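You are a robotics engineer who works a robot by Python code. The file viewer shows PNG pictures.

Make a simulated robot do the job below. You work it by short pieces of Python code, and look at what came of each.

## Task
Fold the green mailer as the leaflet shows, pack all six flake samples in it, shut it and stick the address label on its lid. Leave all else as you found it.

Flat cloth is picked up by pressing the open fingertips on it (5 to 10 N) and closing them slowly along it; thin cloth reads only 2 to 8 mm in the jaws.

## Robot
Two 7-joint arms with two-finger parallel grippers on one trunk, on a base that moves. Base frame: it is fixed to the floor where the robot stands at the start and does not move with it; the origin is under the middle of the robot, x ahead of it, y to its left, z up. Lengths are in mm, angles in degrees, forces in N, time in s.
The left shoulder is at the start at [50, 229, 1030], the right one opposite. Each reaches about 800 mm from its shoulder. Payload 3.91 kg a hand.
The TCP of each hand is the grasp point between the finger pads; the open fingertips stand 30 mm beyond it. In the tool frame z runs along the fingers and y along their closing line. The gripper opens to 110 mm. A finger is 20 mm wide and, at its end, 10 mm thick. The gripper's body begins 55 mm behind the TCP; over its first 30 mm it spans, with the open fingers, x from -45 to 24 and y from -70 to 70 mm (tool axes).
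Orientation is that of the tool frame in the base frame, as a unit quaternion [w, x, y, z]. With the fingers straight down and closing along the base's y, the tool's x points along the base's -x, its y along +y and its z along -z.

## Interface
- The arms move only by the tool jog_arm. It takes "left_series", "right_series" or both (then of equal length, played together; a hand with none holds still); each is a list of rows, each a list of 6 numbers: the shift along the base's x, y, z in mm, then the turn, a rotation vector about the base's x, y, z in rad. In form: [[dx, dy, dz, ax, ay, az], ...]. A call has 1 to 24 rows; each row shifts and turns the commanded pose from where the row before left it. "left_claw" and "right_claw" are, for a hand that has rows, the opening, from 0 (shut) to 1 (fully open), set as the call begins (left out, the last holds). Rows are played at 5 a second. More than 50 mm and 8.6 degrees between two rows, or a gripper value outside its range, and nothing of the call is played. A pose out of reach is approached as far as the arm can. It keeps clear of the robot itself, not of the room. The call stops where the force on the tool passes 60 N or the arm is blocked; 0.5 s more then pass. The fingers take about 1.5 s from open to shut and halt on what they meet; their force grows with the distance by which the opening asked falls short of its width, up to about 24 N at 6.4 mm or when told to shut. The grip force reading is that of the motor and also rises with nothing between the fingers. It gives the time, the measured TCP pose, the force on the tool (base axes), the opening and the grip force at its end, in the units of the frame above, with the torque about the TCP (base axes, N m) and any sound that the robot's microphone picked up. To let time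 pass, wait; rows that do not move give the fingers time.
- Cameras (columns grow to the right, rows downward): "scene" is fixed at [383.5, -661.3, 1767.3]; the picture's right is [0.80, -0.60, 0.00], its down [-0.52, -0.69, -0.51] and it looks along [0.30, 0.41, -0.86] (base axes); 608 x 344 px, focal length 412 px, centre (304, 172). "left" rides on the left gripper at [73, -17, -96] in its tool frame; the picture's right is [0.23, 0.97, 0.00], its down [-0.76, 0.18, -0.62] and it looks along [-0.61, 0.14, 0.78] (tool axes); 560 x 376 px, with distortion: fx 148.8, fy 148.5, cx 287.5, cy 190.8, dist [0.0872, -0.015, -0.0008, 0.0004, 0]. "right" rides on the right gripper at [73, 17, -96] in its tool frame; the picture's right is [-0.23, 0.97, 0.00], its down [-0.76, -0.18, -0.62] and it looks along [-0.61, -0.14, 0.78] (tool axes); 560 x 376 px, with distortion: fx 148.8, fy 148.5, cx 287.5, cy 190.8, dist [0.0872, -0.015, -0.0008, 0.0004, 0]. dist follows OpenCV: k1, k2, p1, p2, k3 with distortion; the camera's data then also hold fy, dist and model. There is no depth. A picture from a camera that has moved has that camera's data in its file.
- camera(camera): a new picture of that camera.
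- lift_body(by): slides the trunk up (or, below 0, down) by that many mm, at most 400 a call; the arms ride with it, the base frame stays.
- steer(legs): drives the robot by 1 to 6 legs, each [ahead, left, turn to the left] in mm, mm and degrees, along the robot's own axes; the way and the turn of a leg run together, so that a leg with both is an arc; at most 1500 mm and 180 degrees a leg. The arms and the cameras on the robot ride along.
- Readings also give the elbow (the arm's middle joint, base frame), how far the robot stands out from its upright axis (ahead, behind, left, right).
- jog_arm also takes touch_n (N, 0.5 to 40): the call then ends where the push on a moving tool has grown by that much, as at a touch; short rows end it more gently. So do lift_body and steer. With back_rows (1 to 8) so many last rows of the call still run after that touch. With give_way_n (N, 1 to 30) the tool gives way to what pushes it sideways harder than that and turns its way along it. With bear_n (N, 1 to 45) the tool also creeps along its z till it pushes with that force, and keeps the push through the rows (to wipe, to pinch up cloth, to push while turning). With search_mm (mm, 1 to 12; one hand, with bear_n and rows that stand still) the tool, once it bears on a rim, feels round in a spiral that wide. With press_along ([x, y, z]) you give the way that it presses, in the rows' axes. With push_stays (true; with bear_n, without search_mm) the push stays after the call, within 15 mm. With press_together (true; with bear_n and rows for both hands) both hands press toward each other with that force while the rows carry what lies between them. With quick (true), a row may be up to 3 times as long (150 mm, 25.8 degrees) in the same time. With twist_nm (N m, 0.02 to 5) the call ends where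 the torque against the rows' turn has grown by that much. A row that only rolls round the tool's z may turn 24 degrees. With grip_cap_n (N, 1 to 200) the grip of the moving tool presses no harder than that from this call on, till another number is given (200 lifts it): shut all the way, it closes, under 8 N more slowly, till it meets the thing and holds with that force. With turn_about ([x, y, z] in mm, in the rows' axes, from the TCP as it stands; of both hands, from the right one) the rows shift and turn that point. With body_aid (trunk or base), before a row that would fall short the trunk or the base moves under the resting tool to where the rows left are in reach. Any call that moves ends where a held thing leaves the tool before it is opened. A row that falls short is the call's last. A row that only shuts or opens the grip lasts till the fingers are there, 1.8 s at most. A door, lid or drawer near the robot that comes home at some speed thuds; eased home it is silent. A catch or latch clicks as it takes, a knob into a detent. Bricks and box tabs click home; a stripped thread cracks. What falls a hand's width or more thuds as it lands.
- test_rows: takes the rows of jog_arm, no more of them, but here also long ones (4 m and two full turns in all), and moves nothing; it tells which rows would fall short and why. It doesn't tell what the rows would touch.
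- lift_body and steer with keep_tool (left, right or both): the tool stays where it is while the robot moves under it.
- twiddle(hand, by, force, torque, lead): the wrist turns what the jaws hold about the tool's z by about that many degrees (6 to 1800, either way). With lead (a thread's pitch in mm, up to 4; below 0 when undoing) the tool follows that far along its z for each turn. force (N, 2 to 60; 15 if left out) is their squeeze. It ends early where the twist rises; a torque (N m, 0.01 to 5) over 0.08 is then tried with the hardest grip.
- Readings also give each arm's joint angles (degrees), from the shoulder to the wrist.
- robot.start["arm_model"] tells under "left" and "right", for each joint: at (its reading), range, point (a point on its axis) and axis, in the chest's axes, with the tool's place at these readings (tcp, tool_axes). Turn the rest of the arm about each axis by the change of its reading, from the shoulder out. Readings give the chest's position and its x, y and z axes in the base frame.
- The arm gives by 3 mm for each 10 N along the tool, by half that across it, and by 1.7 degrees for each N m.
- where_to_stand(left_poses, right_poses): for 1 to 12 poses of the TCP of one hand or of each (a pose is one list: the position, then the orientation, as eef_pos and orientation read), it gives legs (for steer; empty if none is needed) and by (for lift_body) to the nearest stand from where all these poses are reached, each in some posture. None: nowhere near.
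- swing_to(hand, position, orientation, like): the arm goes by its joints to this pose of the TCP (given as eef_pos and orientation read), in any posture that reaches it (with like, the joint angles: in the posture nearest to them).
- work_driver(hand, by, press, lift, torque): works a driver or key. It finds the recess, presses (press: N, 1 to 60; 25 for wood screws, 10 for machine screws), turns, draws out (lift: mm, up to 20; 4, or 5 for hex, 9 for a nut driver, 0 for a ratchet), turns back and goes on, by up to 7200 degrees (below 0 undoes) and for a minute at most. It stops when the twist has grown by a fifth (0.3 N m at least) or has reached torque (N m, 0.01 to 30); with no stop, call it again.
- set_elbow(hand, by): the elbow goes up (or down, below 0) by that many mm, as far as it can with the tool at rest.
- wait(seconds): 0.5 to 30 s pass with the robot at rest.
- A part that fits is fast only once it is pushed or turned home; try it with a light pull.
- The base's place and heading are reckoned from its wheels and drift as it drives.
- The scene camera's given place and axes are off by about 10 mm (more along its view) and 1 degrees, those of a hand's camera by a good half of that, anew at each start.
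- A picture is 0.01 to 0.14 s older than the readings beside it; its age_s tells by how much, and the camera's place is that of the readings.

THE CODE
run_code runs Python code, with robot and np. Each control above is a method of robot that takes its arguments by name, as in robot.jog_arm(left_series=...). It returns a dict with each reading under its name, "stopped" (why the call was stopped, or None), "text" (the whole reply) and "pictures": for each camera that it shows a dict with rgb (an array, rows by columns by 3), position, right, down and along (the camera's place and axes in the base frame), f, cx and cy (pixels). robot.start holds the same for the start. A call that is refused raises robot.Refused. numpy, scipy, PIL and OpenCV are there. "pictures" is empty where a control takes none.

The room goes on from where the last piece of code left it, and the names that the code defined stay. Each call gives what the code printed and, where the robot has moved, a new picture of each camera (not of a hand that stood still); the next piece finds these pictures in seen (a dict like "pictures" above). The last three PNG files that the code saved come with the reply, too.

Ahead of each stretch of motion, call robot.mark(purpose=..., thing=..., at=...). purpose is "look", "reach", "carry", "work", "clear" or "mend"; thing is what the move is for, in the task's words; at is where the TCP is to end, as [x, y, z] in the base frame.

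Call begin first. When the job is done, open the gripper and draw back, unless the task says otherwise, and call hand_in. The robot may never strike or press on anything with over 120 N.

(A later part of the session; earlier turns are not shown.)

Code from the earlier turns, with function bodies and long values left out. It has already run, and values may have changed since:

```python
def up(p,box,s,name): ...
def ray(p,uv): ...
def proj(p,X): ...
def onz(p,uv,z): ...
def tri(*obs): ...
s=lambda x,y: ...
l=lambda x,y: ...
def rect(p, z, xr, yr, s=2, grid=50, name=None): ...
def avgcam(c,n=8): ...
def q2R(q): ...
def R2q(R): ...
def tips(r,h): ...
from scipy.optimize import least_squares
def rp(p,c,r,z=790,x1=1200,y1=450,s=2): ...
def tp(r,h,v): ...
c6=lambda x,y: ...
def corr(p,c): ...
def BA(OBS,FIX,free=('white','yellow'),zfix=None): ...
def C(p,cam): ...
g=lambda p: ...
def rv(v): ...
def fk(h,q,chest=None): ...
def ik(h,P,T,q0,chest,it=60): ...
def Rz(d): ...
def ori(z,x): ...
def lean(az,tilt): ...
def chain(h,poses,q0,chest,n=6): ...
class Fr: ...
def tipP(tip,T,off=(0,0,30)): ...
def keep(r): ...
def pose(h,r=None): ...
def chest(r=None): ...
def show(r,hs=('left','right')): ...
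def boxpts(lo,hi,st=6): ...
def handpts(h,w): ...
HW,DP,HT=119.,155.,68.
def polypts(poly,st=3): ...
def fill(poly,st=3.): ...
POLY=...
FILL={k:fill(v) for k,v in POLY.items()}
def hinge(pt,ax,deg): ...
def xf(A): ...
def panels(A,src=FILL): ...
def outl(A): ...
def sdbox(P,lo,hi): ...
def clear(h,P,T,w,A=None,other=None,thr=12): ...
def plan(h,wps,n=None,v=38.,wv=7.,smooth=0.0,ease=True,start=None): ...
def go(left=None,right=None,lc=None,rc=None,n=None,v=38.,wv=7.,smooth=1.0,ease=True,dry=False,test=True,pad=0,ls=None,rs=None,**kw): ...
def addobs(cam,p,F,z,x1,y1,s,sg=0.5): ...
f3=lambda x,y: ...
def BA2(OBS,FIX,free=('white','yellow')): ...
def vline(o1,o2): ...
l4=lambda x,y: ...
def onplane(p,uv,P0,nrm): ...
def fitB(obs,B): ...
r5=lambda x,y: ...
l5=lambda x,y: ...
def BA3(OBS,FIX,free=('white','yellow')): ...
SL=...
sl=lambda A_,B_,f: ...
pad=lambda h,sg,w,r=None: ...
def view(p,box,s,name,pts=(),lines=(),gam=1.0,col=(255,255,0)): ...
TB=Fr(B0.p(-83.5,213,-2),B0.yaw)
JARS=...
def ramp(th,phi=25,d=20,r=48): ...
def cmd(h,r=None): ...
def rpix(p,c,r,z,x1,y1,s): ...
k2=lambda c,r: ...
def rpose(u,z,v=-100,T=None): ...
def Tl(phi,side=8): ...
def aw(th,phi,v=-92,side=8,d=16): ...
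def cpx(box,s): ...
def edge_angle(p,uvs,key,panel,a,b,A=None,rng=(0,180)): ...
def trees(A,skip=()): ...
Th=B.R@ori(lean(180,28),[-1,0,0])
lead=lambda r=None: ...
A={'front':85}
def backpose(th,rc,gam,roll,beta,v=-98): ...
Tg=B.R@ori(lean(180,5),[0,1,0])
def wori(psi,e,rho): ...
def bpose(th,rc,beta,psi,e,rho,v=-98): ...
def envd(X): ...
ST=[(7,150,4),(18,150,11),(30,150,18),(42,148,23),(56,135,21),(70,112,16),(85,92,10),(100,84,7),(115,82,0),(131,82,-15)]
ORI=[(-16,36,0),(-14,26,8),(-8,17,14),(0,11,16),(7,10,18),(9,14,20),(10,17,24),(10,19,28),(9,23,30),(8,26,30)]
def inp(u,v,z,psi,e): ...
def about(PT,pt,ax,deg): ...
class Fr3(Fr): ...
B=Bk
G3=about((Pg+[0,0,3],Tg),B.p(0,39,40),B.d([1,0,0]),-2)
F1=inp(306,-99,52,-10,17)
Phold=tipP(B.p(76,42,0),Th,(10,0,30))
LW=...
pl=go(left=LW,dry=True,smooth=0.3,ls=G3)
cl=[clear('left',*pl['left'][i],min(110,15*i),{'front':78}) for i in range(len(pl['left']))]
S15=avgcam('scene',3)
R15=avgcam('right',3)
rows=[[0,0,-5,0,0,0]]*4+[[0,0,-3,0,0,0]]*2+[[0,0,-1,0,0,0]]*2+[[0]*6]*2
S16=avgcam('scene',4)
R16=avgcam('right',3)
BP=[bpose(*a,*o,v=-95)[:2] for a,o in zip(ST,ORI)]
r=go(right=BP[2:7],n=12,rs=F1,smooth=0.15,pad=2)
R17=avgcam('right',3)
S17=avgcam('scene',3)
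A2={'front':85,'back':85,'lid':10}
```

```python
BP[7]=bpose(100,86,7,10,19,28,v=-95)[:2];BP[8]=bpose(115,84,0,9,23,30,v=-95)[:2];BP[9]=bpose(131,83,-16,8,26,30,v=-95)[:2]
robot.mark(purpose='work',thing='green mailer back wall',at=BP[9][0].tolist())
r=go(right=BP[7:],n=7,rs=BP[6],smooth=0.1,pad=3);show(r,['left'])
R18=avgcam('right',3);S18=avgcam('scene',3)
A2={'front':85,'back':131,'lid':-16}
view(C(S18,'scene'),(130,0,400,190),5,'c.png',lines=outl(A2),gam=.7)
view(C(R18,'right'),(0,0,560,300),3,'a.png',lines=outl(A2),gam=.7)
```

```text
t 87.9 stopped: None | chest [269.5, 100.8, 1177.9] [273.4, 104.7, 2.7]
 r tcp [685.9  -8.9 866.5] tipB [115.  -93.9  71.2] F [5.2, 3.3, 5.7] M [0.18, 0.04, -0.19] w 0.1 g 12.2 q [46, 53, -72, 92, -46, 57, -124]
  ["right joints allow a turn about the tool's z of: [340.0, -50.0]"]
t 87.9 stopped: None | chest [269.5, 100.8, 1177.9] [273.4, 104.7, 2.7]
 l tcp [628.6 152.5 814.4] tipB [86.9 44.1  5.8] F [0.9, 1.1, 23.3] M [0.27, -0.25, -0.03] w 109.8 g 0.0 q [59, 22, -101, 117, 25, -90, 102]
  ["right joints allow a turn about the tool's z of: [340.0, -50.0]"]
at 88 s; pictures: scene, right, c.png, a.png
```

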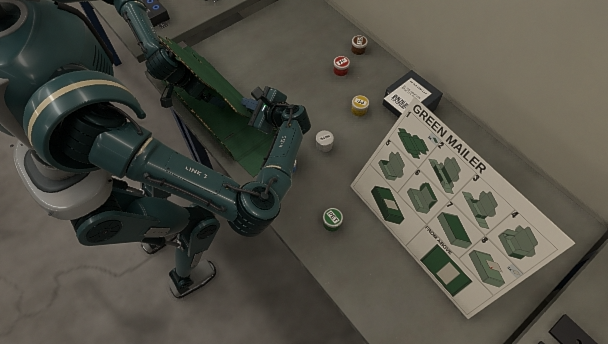

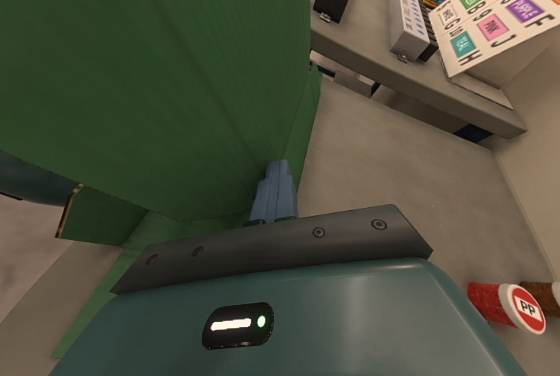

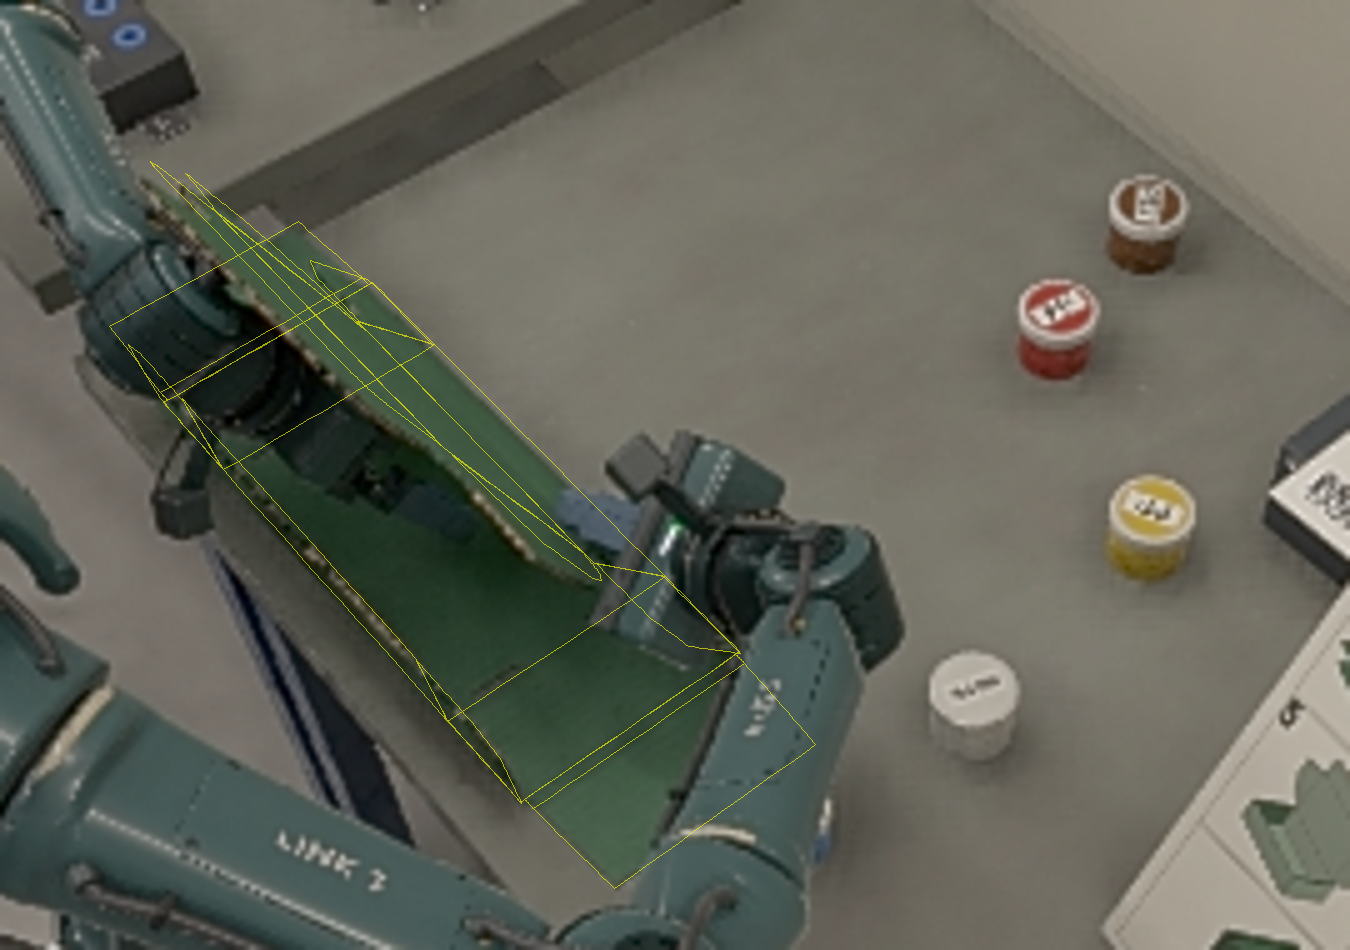

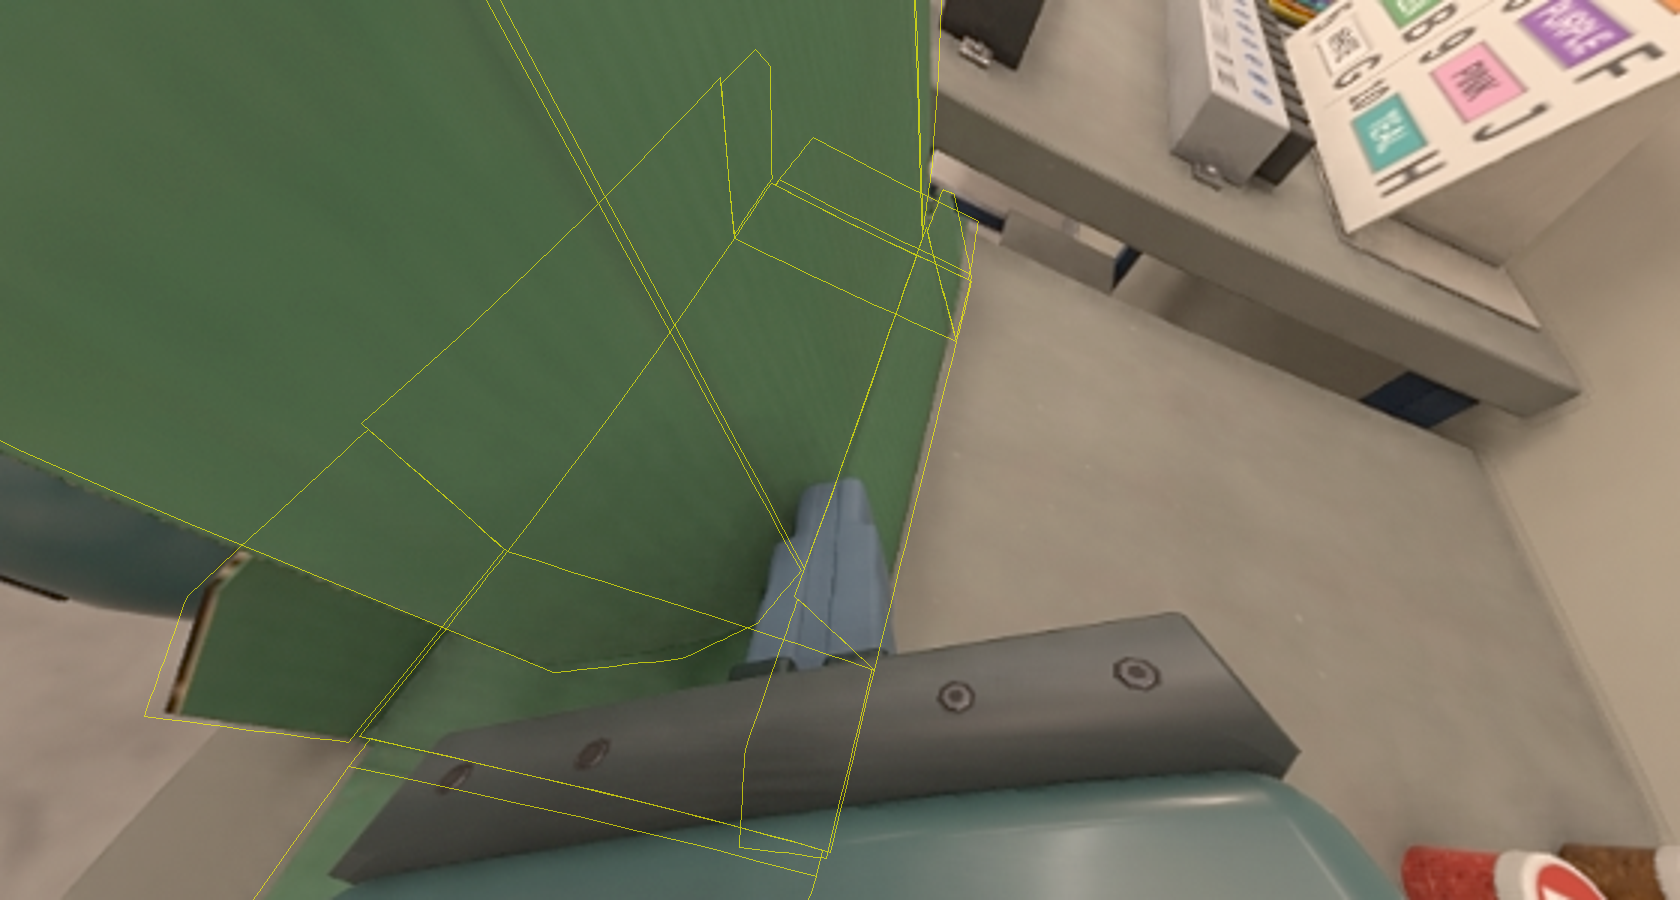

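```python
REL=[BP[8],BP[7],bpose(85,88,3,10,19,26,v=-97)[:2],bpose(74,90,0,10,22,24,v=-105)[:2]]
robot.mark(purpose='clear',thing='green mailer back wall',at=REL[-1][0].tolist())
r=go(right=REL,n=7,rs=BP[9],smooth=0.1,pad=2);show(r,['left'])
R19=avgcam('right',3);S19=avgcam('scene',4)
A2={'front':85,'back':88,'lid':0}
view(C(S19,'scene'),(130,0,400,190),5,'c.png',lines=outl(A2),gam=.7)
view(C(R19,'right'),(0,0,560,300),3,'a.png',lines=outl(A2),gam=.7)
```

```text
t 90.0 stopped: None | chest [269.4, 100.4, 1177.9] [273.4, 104.7, 2.7]
 r tcp [766.5 -16.6 875.5] tipB [ 193.7 -106.3   82. ] F [0.2, -0.4, 1.8] M [-0.02, 0.01, 0.0] w 0.1 g 11.5 q [53, 40, -70, 66, -42, 73, -124]
  ["right joints allow a turn about the tool's z of: [330.0, -50.0]"]
t 90.0 stopped: None | chest [269.4, 100.4, 1177.9] [273.4, 104.7, 2.7]
 l tcp [628.6 152.5 814.5] tipB [86.9 44.1  5.9] F [1.3, 2.1, 21.8] M [0.23, -0.15, -0.04] w 109.8 g 0.1 q [59, 22, -101, 117, 25, -90, 102]
  ["right joints allow a turn about the tool's z of: [330.0, -50.0]"]
at 90 s; pictures: scene, right, c.png, a.png
```

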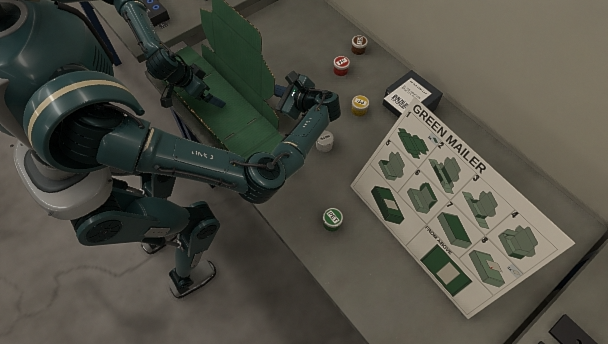

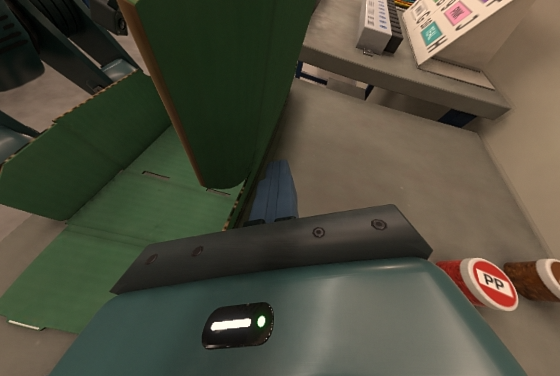

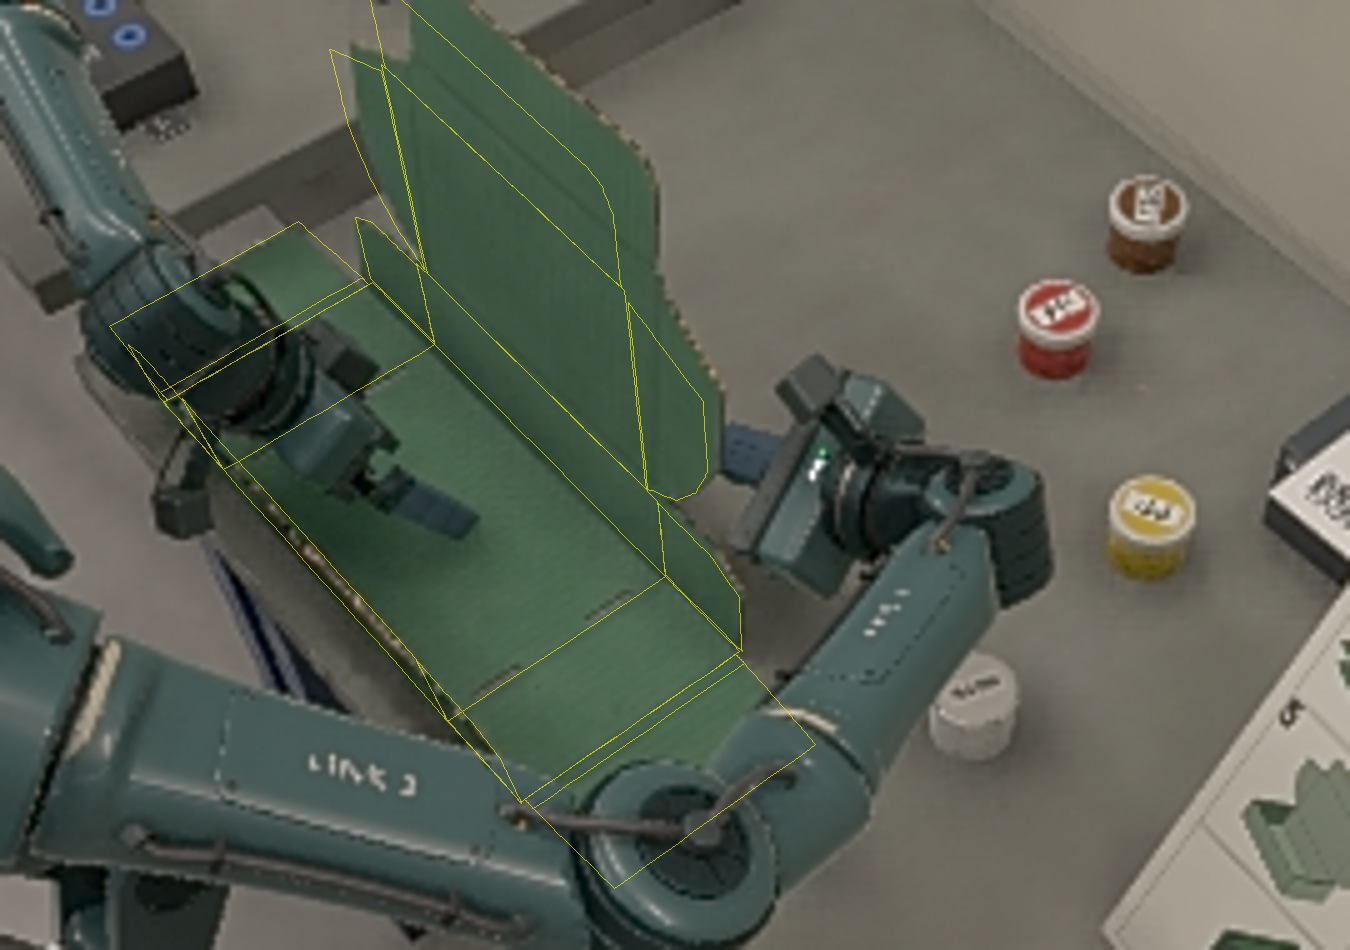

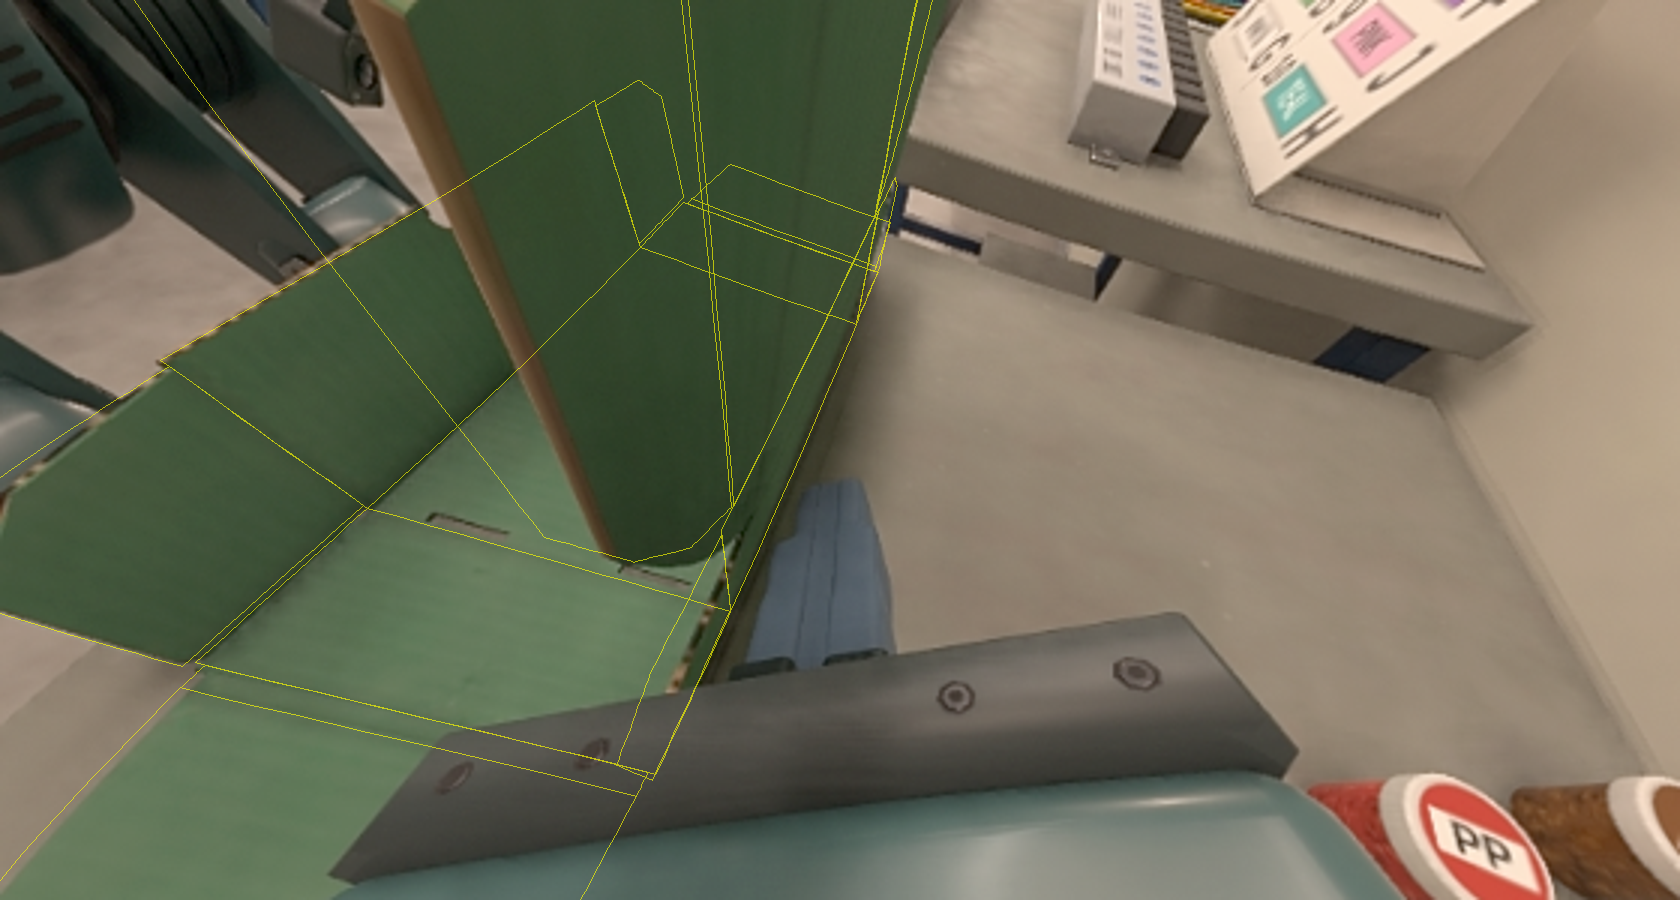

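```python
def mp(A,panel,q,F=None):
    q=list(q)+[0]*(3-len(q));return (F or B).p((xf(A)[panel]@np.r_[q,1])[:3])
def fitA(obs,A,keys,freeB=True,lines=()):
    "obs: (pic,panel,local point,pixel); lines: (pic,panel,a,b,pixel)"
    def un(x):
        F=Fr([x[0],x[1],782.4],x[2]) if freeB else B
        return F,{**A,**dict(zip(keys,x[3:]))}
    def res(x):
        F,a=un(x);r=[proj(p,mp(a,pn,q,F))-uv for p,pn,q,uv in obs]
        for p,pn,qa,qb,uv in lines:
            o,d=ray(p,uv);P1,P2=mp(a,pn,qa,F),mp(a,pn,qb,F);n=np.cross(P1-o,P2-o);r.append([p['f']*d@n/np.linalg.norm(n)])
        r.append((x[:3]-[B.o[0],B.o[1],B.yaw])/[30,30,15]);r.append((x[3:]-[A.get(k_,0) for k_ in keys])/60)
        return np.concatenate(r)
    so=least_squares(res,[B.o[0],B.o[1],B.yaw]+[A.get(k_,0) for k_ in keys],loss='soft_l1');F,a=un(so.x)
    print('B',F.o,round(F.yaw,2),{k_:round(float(a[k_]),1) for k_ in keys},'res',so.fun[:-3-len(keys)]);return F,a
k=cpx((130,0),5);ps=C(S19,'scene');pr=C(R19,'right')
obs=[(ps,'dustL',(345,168),k(352,46)),(ps,'dustR',(345,-168),k(724,392)),(ps,'lid',(373,-108),k(660,272)),(ps,'base',SL['sBR'],k(607,604)),(ps,'base',SL['sFR'],k(496,682)),(ps,'inL',(148,266),k(297,223)),
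     (pr,'base',SL['sFR'],f3(469,524)),(pr,'base',SL['sBR'],f3(657,575)),(pr,'front',(-68,-119,-1),f3(160,363))]
lines=[(pr,'beR',(221,-119,-1.4),(220,-168,-1.4),f3(*uv)) for uv in[(727,568),(697,638),(677,682)]]+[(pr,'dustR',(292,-168,-1.4),(345,-168,-1.4),f3(*uv)) for uv in[(380,0),(520,360)]]
B,A=fitA(obs,{'front':85,'back':83,'lid':-2},['front','back','lid'],lines=lines)
```

```text
B [560.4 102.9 782.4] 3.72 {'front': 85.9, 'back': 83.6, 'lid': 1.3} res [-0.2 -0.9 -0.3 -0.5 -2.4  1.5  0.6  0.3  0.1 -0.3  0.6 -0.4 -0.3  0.9 -0.8  1.8  0.1 -0.3  0.6 -0.4 -0.7  0.5 -3.1]
at 90 s; pictures: none, as the robot has not moved
```

```python
def touch(A,panel,q,T,off=2.2,w=0,inner=False):
    "hand pose whose fingertips lie on the panel's outer face at local point q"
    M=xf(A)[panel];n=B.d(M[:3,2])*(-1 if inner else 1);K=mp(A,panel,q)
    cs=np.array([[a,b,c] for a in(-10,10) for b in(-10-w/2,10+w/2) for c in(30.,14.)])
    P=K-T@np.array([0,0,30.]);h=((P+cs@T.T-K)@n).max()
    return P+n*(-(0 if inner else off)-h),T
A0=dict(A);HL=(*pose('left'),110)
def earpath(key,als,oris,rho=54,h=40):
    sg=-1 if key[-1]=='R' else 1;u=DP+h if key[0]=='b' else -h
    return [touch({**A0,key:a},key,(u,sg*(HW+rho)),T,off=2.2+(5 if i==0 else 0)) for i,(a,T) in enumerate(zip(als,oris))]
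als=[0,20,40,60,80,100,115,130]
EB=earpath('beR',als,[wori(p_,40,0) for p_ in(4,2,-2,-6,-10,-14,-17,-20)])
EF=earpath('feR',als,[wori(p_,40,0) for p_ in(-4,-3,-1,2,4,6,8,10)])
for a,w in zip(als,EB): print('b',a,B.inv(w[0]+30*w[1][:,2]),clear('right',*w,0,{**A0,'beR':a},HL,thr=15))
for a,w in zip(als,EF): print('f',a,B.inv(w[0]+30*w[1][:,2]),clear('right',*w,0,{**A0,'beR':86,'feR':a},HL,thr=15))
def tipw(u,v,z,T): return tipP(B.p(u,v,z),T),T
IN_=[tipw(190,-150,62,wori(7,32,10))]
TR_=[tipw(88,-135,42,wori(-12,40,0)),tipw(35,-205,48,wori(-8,40,0)),tipw(-10,-212,46,wori(-4,40,0))]
pl=go(right=IN_+EB,dry=True,smooth=0.05,v=22)
print([clear('right',*w,0,A0,HL,thr=8) for w in pl['right'][:5]])
rows=np.vstack([plan('right',EB,n=6)[0],plan('right',TR_+EF[:1],n=9,start=EB[-1])[0],plan('right',EF[1:],n=9,start=EF[0])[0]]);print(robot.test_rows(right_series=rows.tolist())['text'])
```

```text
b 0 [ 178.  -173.    37.7] {'fing:beR': 4}
b 20 [ 154.7 -174.7   40.3] {'fing:beR': 2}
b 40 [ 136.1 -169.8   42.4] {'fing:beR': 3}
b 60 [ 119.8 -157.8   44.2] {'fing:beR': 2}
b 80 [ 108.6 -140.    45.4] {'fing:beR': 2}
b 100 [ 105.  -118.7   45.8] {'fing:beR': 3}
b 115 [ 106.8 -104.8   45.6] {'fing:beR': 3}
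b 130 [111.3 -92.8  45.1] {'fing:beR': 3}
f 0 [ -21.  -173.    38.6] {'fing:feR': 4}
f 20 [   2.  -174.7   40.3] {'fing:feR': 3}
f 40 [  20.8 -169.6   41.6] {'fing:feR': 3}
f 60 [  37.2 -157.4   42.8] {'fing:feR': 2}
f 80 [  48.3 -139.2   43.6] {'fing:feR': 2}
f 100 [  51.8 -118.7   43.8] {'fing:feR': 2}
f 115 [  50.6 -106.2   43.7] {'fing:feR': 3}
f 130 [ 46.3 -93.8  43.4] {'fing:feR': 2}
13 rows; every row is in reach {'right': (np.float64(20.0), np.float64(6.5))}
[{}, {}, {}, {}, {}]
every row is in reach
at 90 s; pictures: scene
```

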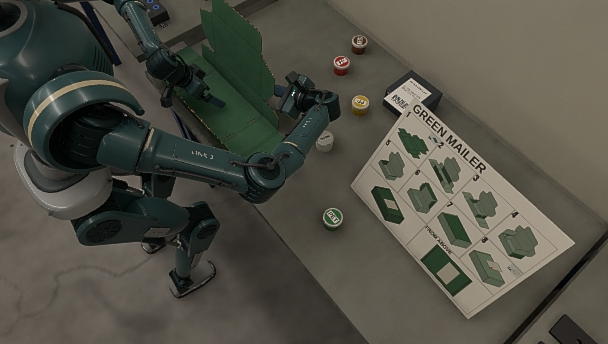

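```python
robot.mark(purpose='work',thing='green mailer back right ear',at=EB[-1][0].tolist())
r=go(right=IN_+EB,smooth=0.05,v=20,n=16,pad=1)
R20=avgcam('right',2)
view(C(R20,'right'),(60,0,480,280),3,'a.png',lines=outl({**A0,'beR':130}),gam=.7)
robot.mark(purpose='reach',thing='green mailer front right ear',at=EF[0][0].tolist())
r=go(right=TR_[:2],rs=EB[-1],smooth=0.2,n=5)
R21=avgcam('right',3)
view(C(R21,'right'),(60,0,480,280),3,'b.png',lines=outl({**A0,'beR':86}),gam=.7)
```

```text
t 93.7 stopped: None | chest [269.4, 100.2, 1175.5] [273.4, 104.7, 2.7]
 r tcp [670.4  -4.8 845.1] tipB [110.6 -93.   43.4] F [0.9, -0.8, 0.8] M [0.01, -0.03, -0.02] w 0.1 g 12.0 q [61, 61, -98, 114, -92, 20, -32]
  ["right joints allow a turn about the tool's z of: [200.0, -140.0]"]
t 95.7 stopped: None | chest [269.4, 100.3, 1175.5] [273.4, 104.7, 2.7]
 r tcp [ 606.9 -123.9  850.7] tipB [  35.  -206.6   49. ] F [0.2, -0.5, -0.7] M [-0.01, 0.04, -0.02] w 0.1 g 12.2 q [48, 81, -86, 115, -51, 36, -89]
  ["right joints allow a turn about the tool's z of: [270.0, -80.0]"]
at 96 s; pictures: scene, right, a.png, b.png
```

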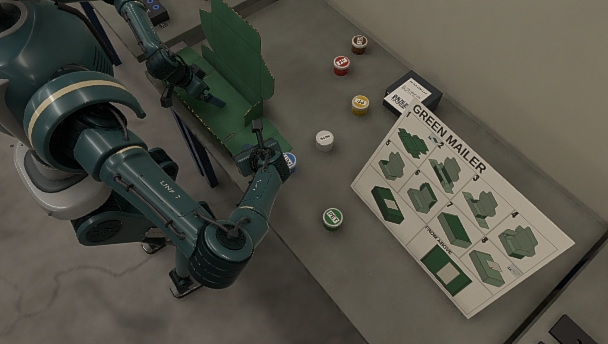

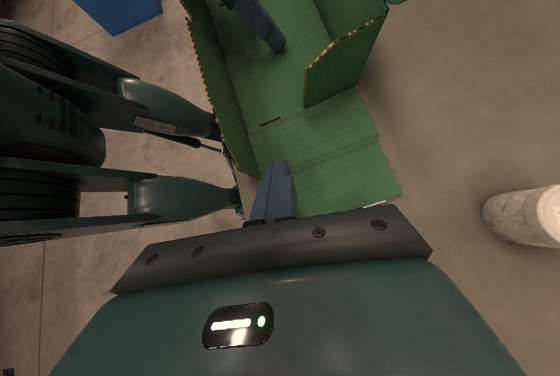

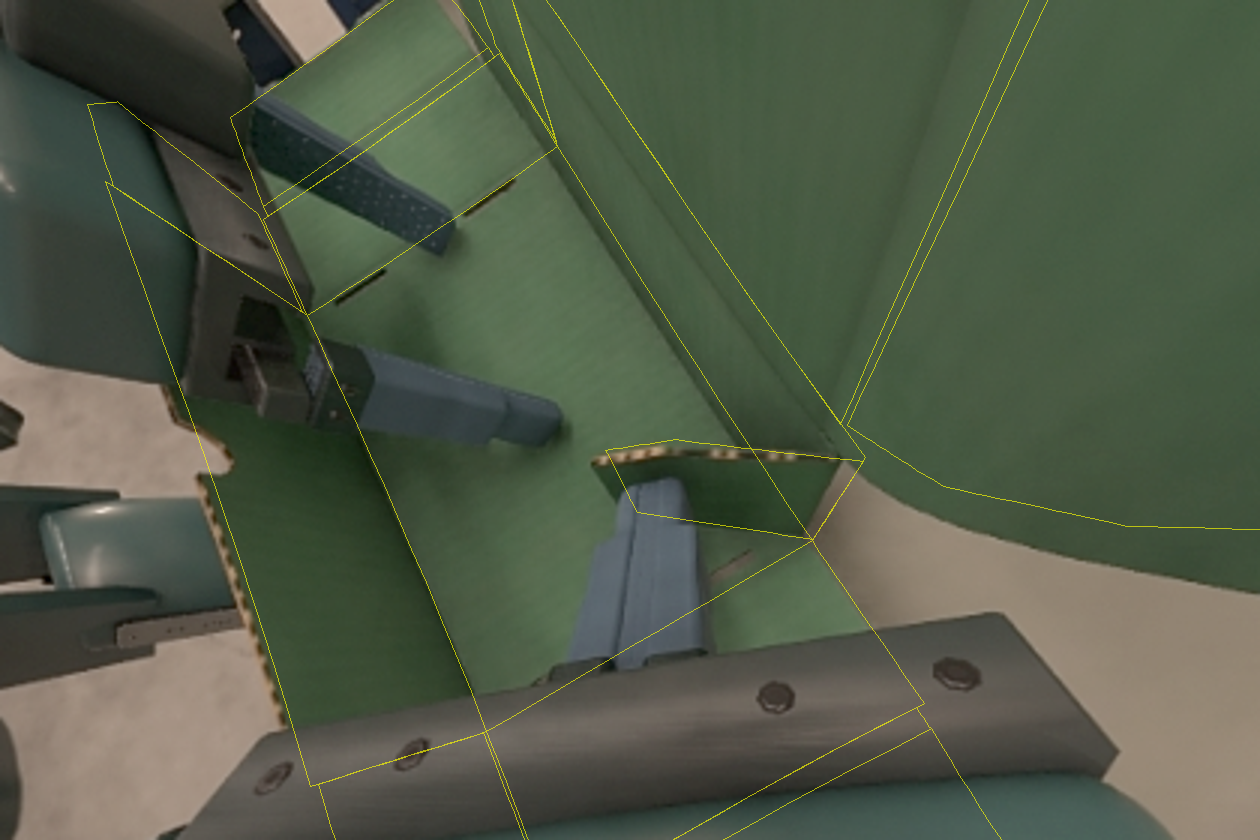

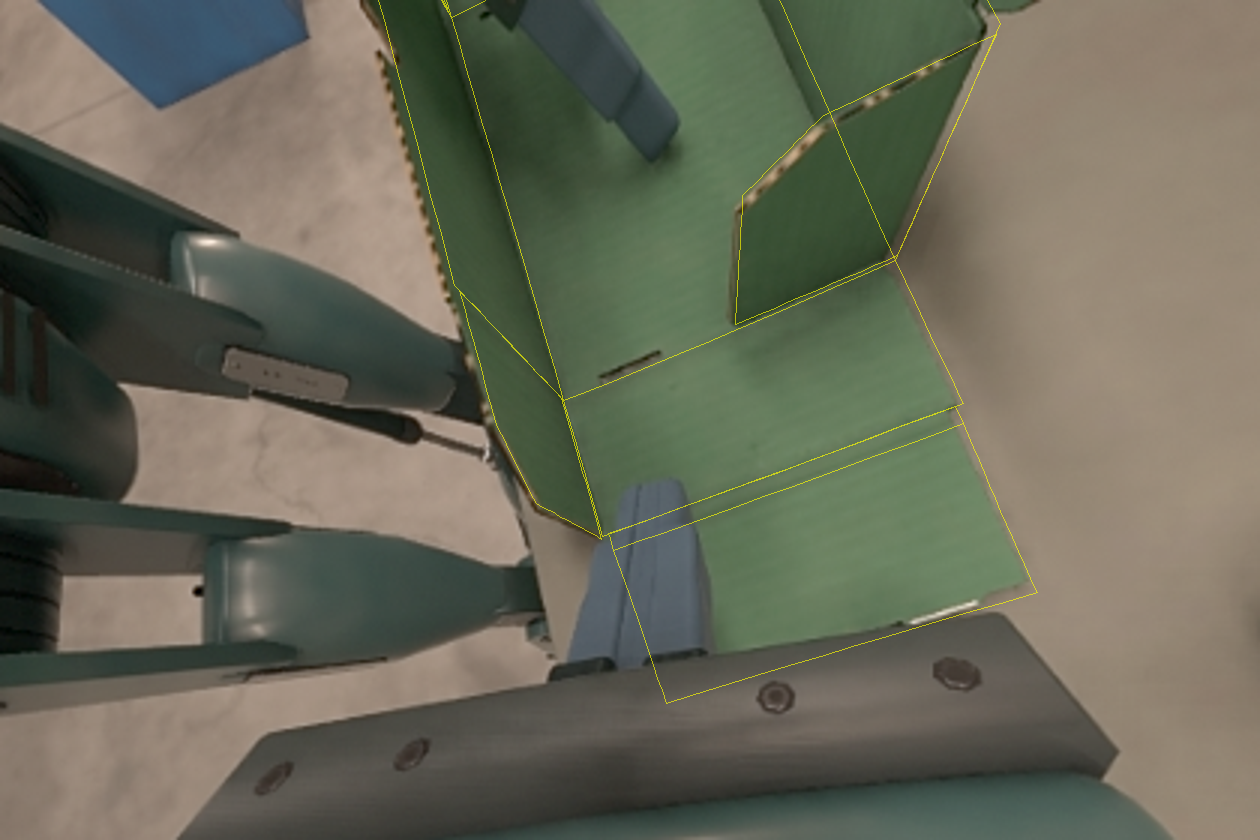

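```python
prev=TR_[1];B=Fr(B.p(-1.5,0.5,0),B.yaw)
EF=earpath('feR',als,[wori(p_,40,0) for p_ in(-4,-3,-1,2,4,6,8,10)])
robot.mark(purpose='work',thing='green mailer front right ear',at=EF[-1][0].tolist())
r=go(right=[tipw(-14,-212,45,wori(-4,40,0))]+EF,rs=prev,smooth=0.08,n=15,pad=1)
OUT=[tipw(48,-125,44,wori(6,40,0)),tipw(42,-165,46,wori(2,40,0))]
robot.mark(purpose='clear',thing='green mailer front right ear',at=OUT[-1][0].tolist())
r=go(right=OUT,rs=EF[-1],smooth=0.2,n=4);show(r,['left'])
R21=avgcam('right',3);S21=avgcam('scene',3)
A=dict(A0,beR=86,feR=86)
view(C(R21,'right'),(60,0,480,280),3,'b.png',lines=outl(A),gam=.7)
```

```text
t 99.2 stopped: None | chest [269.1, 100.9, 1176.4] [273.4, 104.7, 2.7]
 r tcp [617.2  -8.5 844. ] tipB [ 47.1 -92.8  42.2] F [0.6, -1.5, 1.3] M [-0.03, 0.03, 0.01] w 0.1 g 12.0 q [56, 60, -89, 110, -65, 44, -76]
  ["right joints allow a turn about the tool's z of: [290.0, -100.0]"]
t 100.5 stopped: None | chest [269.1, 101.0, 1176.4] [273.4, 104.7, 2.7]
 r tcp [612.6 -81.7 847.2] tipB [  40.7 -165.1   45.5] F [0.3, -0.2, 0.3] M [0.02, 0.01, -0.01] w 0.1 g 12.1 q [50, 72, -85, 111, -57, 43, -86]
  ["right joints allow a turn about the tool's z of: [280.0, -90.0]"]
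t 100.5 stopped: None | chest [269.1, 101.0, 1176.4] [273.4, 104.7, 2.7]
 l tcp [628.6 152.5 814.5] tipB [87.4 44.6  5.9] F [1.6, 2.2, 22.4] M [0.22, -0.17, -0.04] w 109.8 g 0.0 q [59, 22, -101, 117, 25, -90, 102]
  ["right joints allow a turn about the tool's z of: [280.0, -90.0]"]
at 101 s; pictures: scene, right, b.png
```

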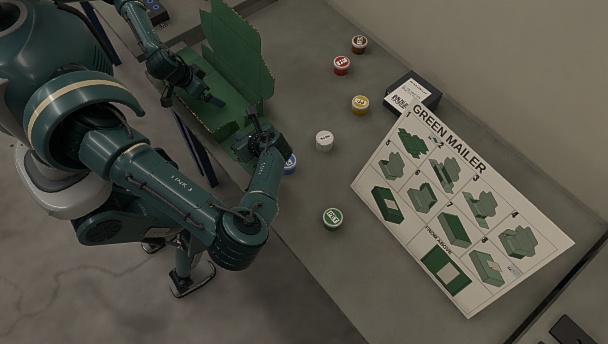

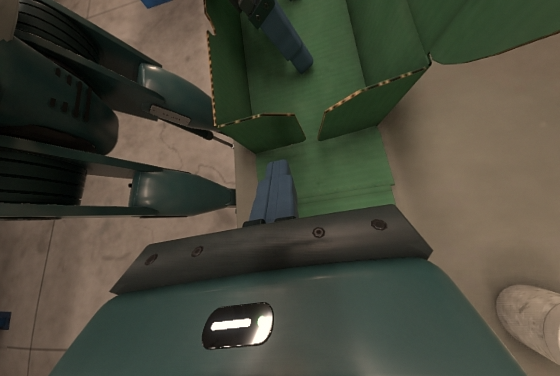

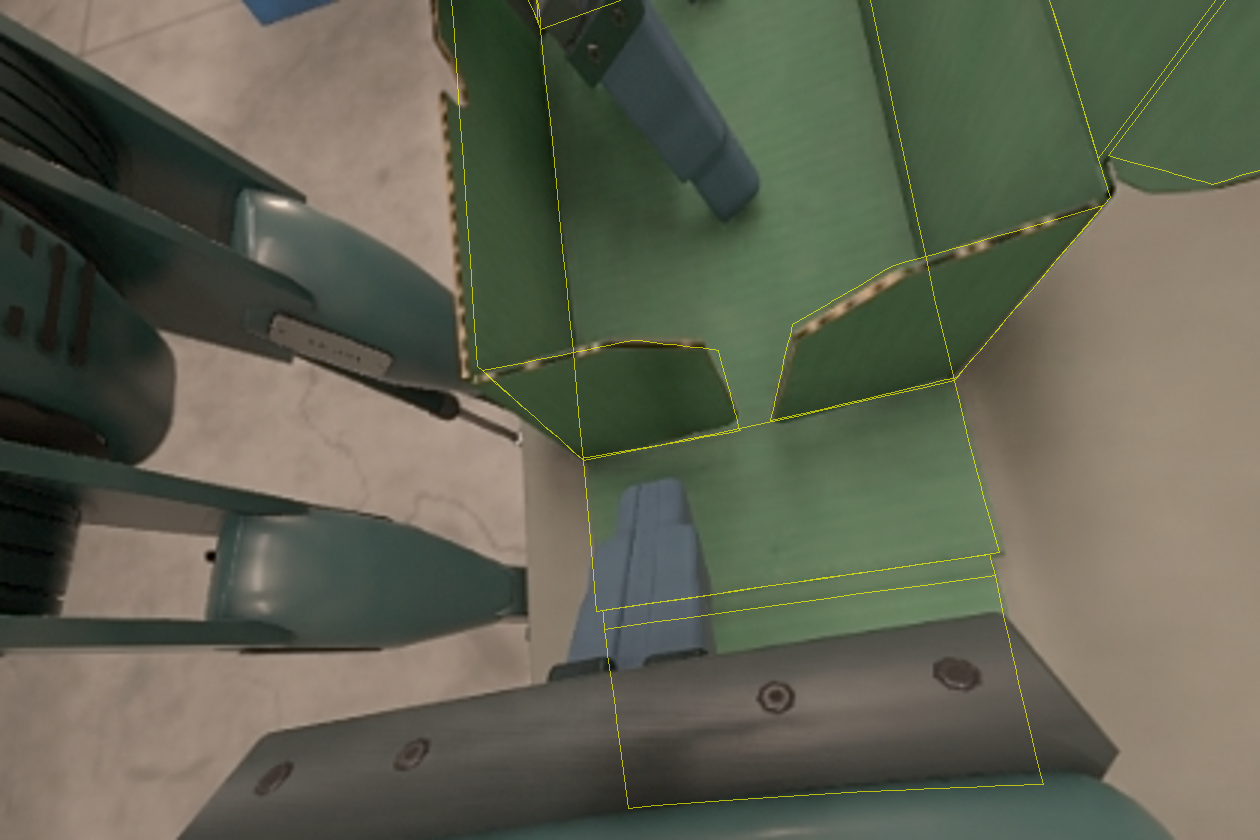

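```python
A=dict(front=83.5,back=83.5,lid=1,beR=85,feR=88)
for n in('R','L'):
    sg=-1 if n=='R' else 1
    POLY['in'+n]=[(3,sg*197),(DP-3,sg*197),(DP-7,sg*264),(7,sg*264)];FILL['in'+n]=fill(POLY['in'+n])
print('table edge u at v=-250,0,250',[B.inv(TB.p(0,y,0))[:2] for y in(-505,-255,0)],'blue',B.inv([*JARS['blue'],782]))
Tc=B.R@ori([0,0,-1],[0,1,0]);Pl,Tl_=pose('left')
PULL=64
LW=[(Pl+[0,0,14],Tl_),tipw(78,25,20,sl(Tl_,Tc,.5)),tipw(68,0,14,Tc),tipw(52,0,14,Tc)]
LW2=[tipw(52-PULL,0,14,Tc)]
Bold=B;Bnew=Fr(B.p(-PULL,0,0),B.yaw)
B=Bnew
ue=B.inv(TB.p(0,-500,0))[0];print('edge',ue)
Te_=wori(-45,45,0)
def leadw(u,v,z,T): return tipP(B.p(u,v,z),T,(10,0,30)),T
UW=[leadw(ue-45,-285,25,wori(-35,45,0)),leadw(ue-40,-275,-26,Te_)]
U1=leadw(ue-11,-243,-26,Te_)
print([clear('right',*w,0,A,thr=15) for w in UW+[U1]])
B=Bold
pl=go(left=LW,right=UW[:1],dry=True,smooth=.2,ls=cmd('left'))
for i in range(len(pl['left'])): print(i,clear('left',*pl['left'][i],max(80,110-12*i),A),clear('right',*pl['right'][i],0,A,(*pl['left'][i],80)))
print(robot.test_rows(right_series=np.vstack([plan('right',UW+[U1],n=16)[0]]).tolist(),left_series=np.vstack([plan('left',LW+LW2,n=16)[0]]).tolist())['text'])
```

```text
table edge u at v=-250,0,250 [array([ -36.2, -249.6]), array([-31.4,   0.4]), array([-26.5, 255.3])] blue [  99.5 -301.5   -0.4]
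edge 27.881496423830555
[{}, {}, {'fing:table': 4, 'fing:inR': 3}]
16 rows; every row is in reach {'left': (np.float64(16.0), np.float64(6.7)), 'right': (np.float64(12.0), np.float64(2.5))}
0 {'fing:table': -3, 'fing:base': 1, 'fing:sideL': 10} {}
1 {'fing:base': 11} {}
2 {} {}
3 {} {}
4 {} {}
5 {} {}
6 {'fing:base': 12} {}
7 {'fing:base': 12} {}
8 {} {}
9 {'fing:base': 12} {}
10 {'fing:base': 12} {}
11 {'fing:base': 12} {}
12 {'fing:base': 12} {}
13 {} {}
14 {} {}
15 {} {}
16 {'fing:front': 1} {}
every row is in reach
at 101 s; pictures: scene
```

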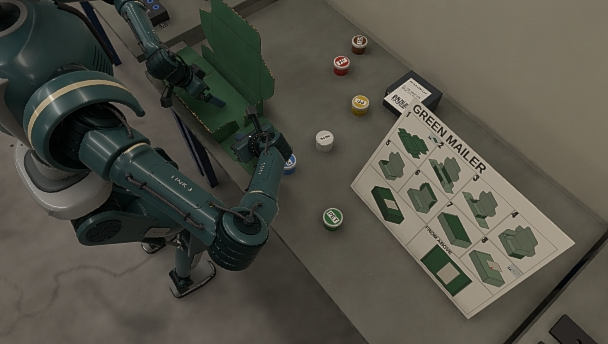

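```python
robot.mark(purpose='reach',thing='green mailer front wall',at=LW[-1][0].tolist())
r=go(left=LW[:-1]+[tipw(58,0,14,Tc)],right=[tipw(10,-230,48,wori(-15,42,0)),UW[0]],smooth=.2,ls=cmd('left'),lc=80)
robot.mark(purpose='carry',thing='green mailer',at=LW2[-1][0].tolist())
r=go(left=LW2,n=8)
B=Bnew
r=go(left=[tipw(80,50,14,Tc),tipw(86,72,6,Tc)],n=5,smooth=.3)
L22=avgcam('left',3);R22=avgcam('right',3);S22=avgcam('scene',3)
view(C(L22,'left'),(100,0,500,260),3,'a.png',lines=outl(A),gam=.7)
view(C(R22,'right'),(100,0,500,260),3,'b.png',lines=outl(A),gam=.7)
```

```text
t 104.7 stopped: None | chest [272.9, 100.4, 1177.0] [273.4, 104.7, 2.7]
 l tcp [613.8 108.4 820.6] tipB [55.1  2.   8.2] F [0.2, -0.3, -0.2] M [0.01, 0.0, 0.01] w 80.0 g 0.0 q [76, 12, -107, 102, 72, -75, 6]
 r tcp [ 482.5 -209.9  820.5] tipB [ -84.3 -290.2   16.9] F [-0.1, 0.3, -0.2] M [0.0, 0.0, -0.02] w 0.1 g 11.5 q [61, 107, -126, 127, -15, 13, -131]
  ["left joints allow a turn about the tool's z of: [180.0, -200.0]", "right joints allow a turn about the tool's z of: [360.0, -90.0]"]
t 106.7 stopped: None | chest [269.4, 100.7, 1177.5] [273.4, 104.7, 2.7]
 l tcp [547.1  99.9 827. ] tipB [-11.9  -2.6  14.6] F [1.0, -0.1, 1.0] M [-0.01, 0.02, 0.0] w 79.8 g 0.1 q [75, 11, -109, 114, 68, -77, 19]
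  ["left joints allow a turn about the tool's z of: [200.0, -180.0]"]
t 108.1 stopped: None | chest [269.8, 100.6, 1175.8] [273.4, 104.7, 2.7]
 l tcp [574.9 178.  820.3] tipB [84.8 73.3  7.9] F [-0.5, 0.2, -0.4] M [-0.01, 0.0, 0.02] w 79.9 g 0.1 q [78, 26, -112, 118, 67, -72, 9]
  ["left joints allow a turn about the tool's z of: [190.0, -200.0]"]
at 108 s; pictures: scene, right, left, a.png, b.png
```

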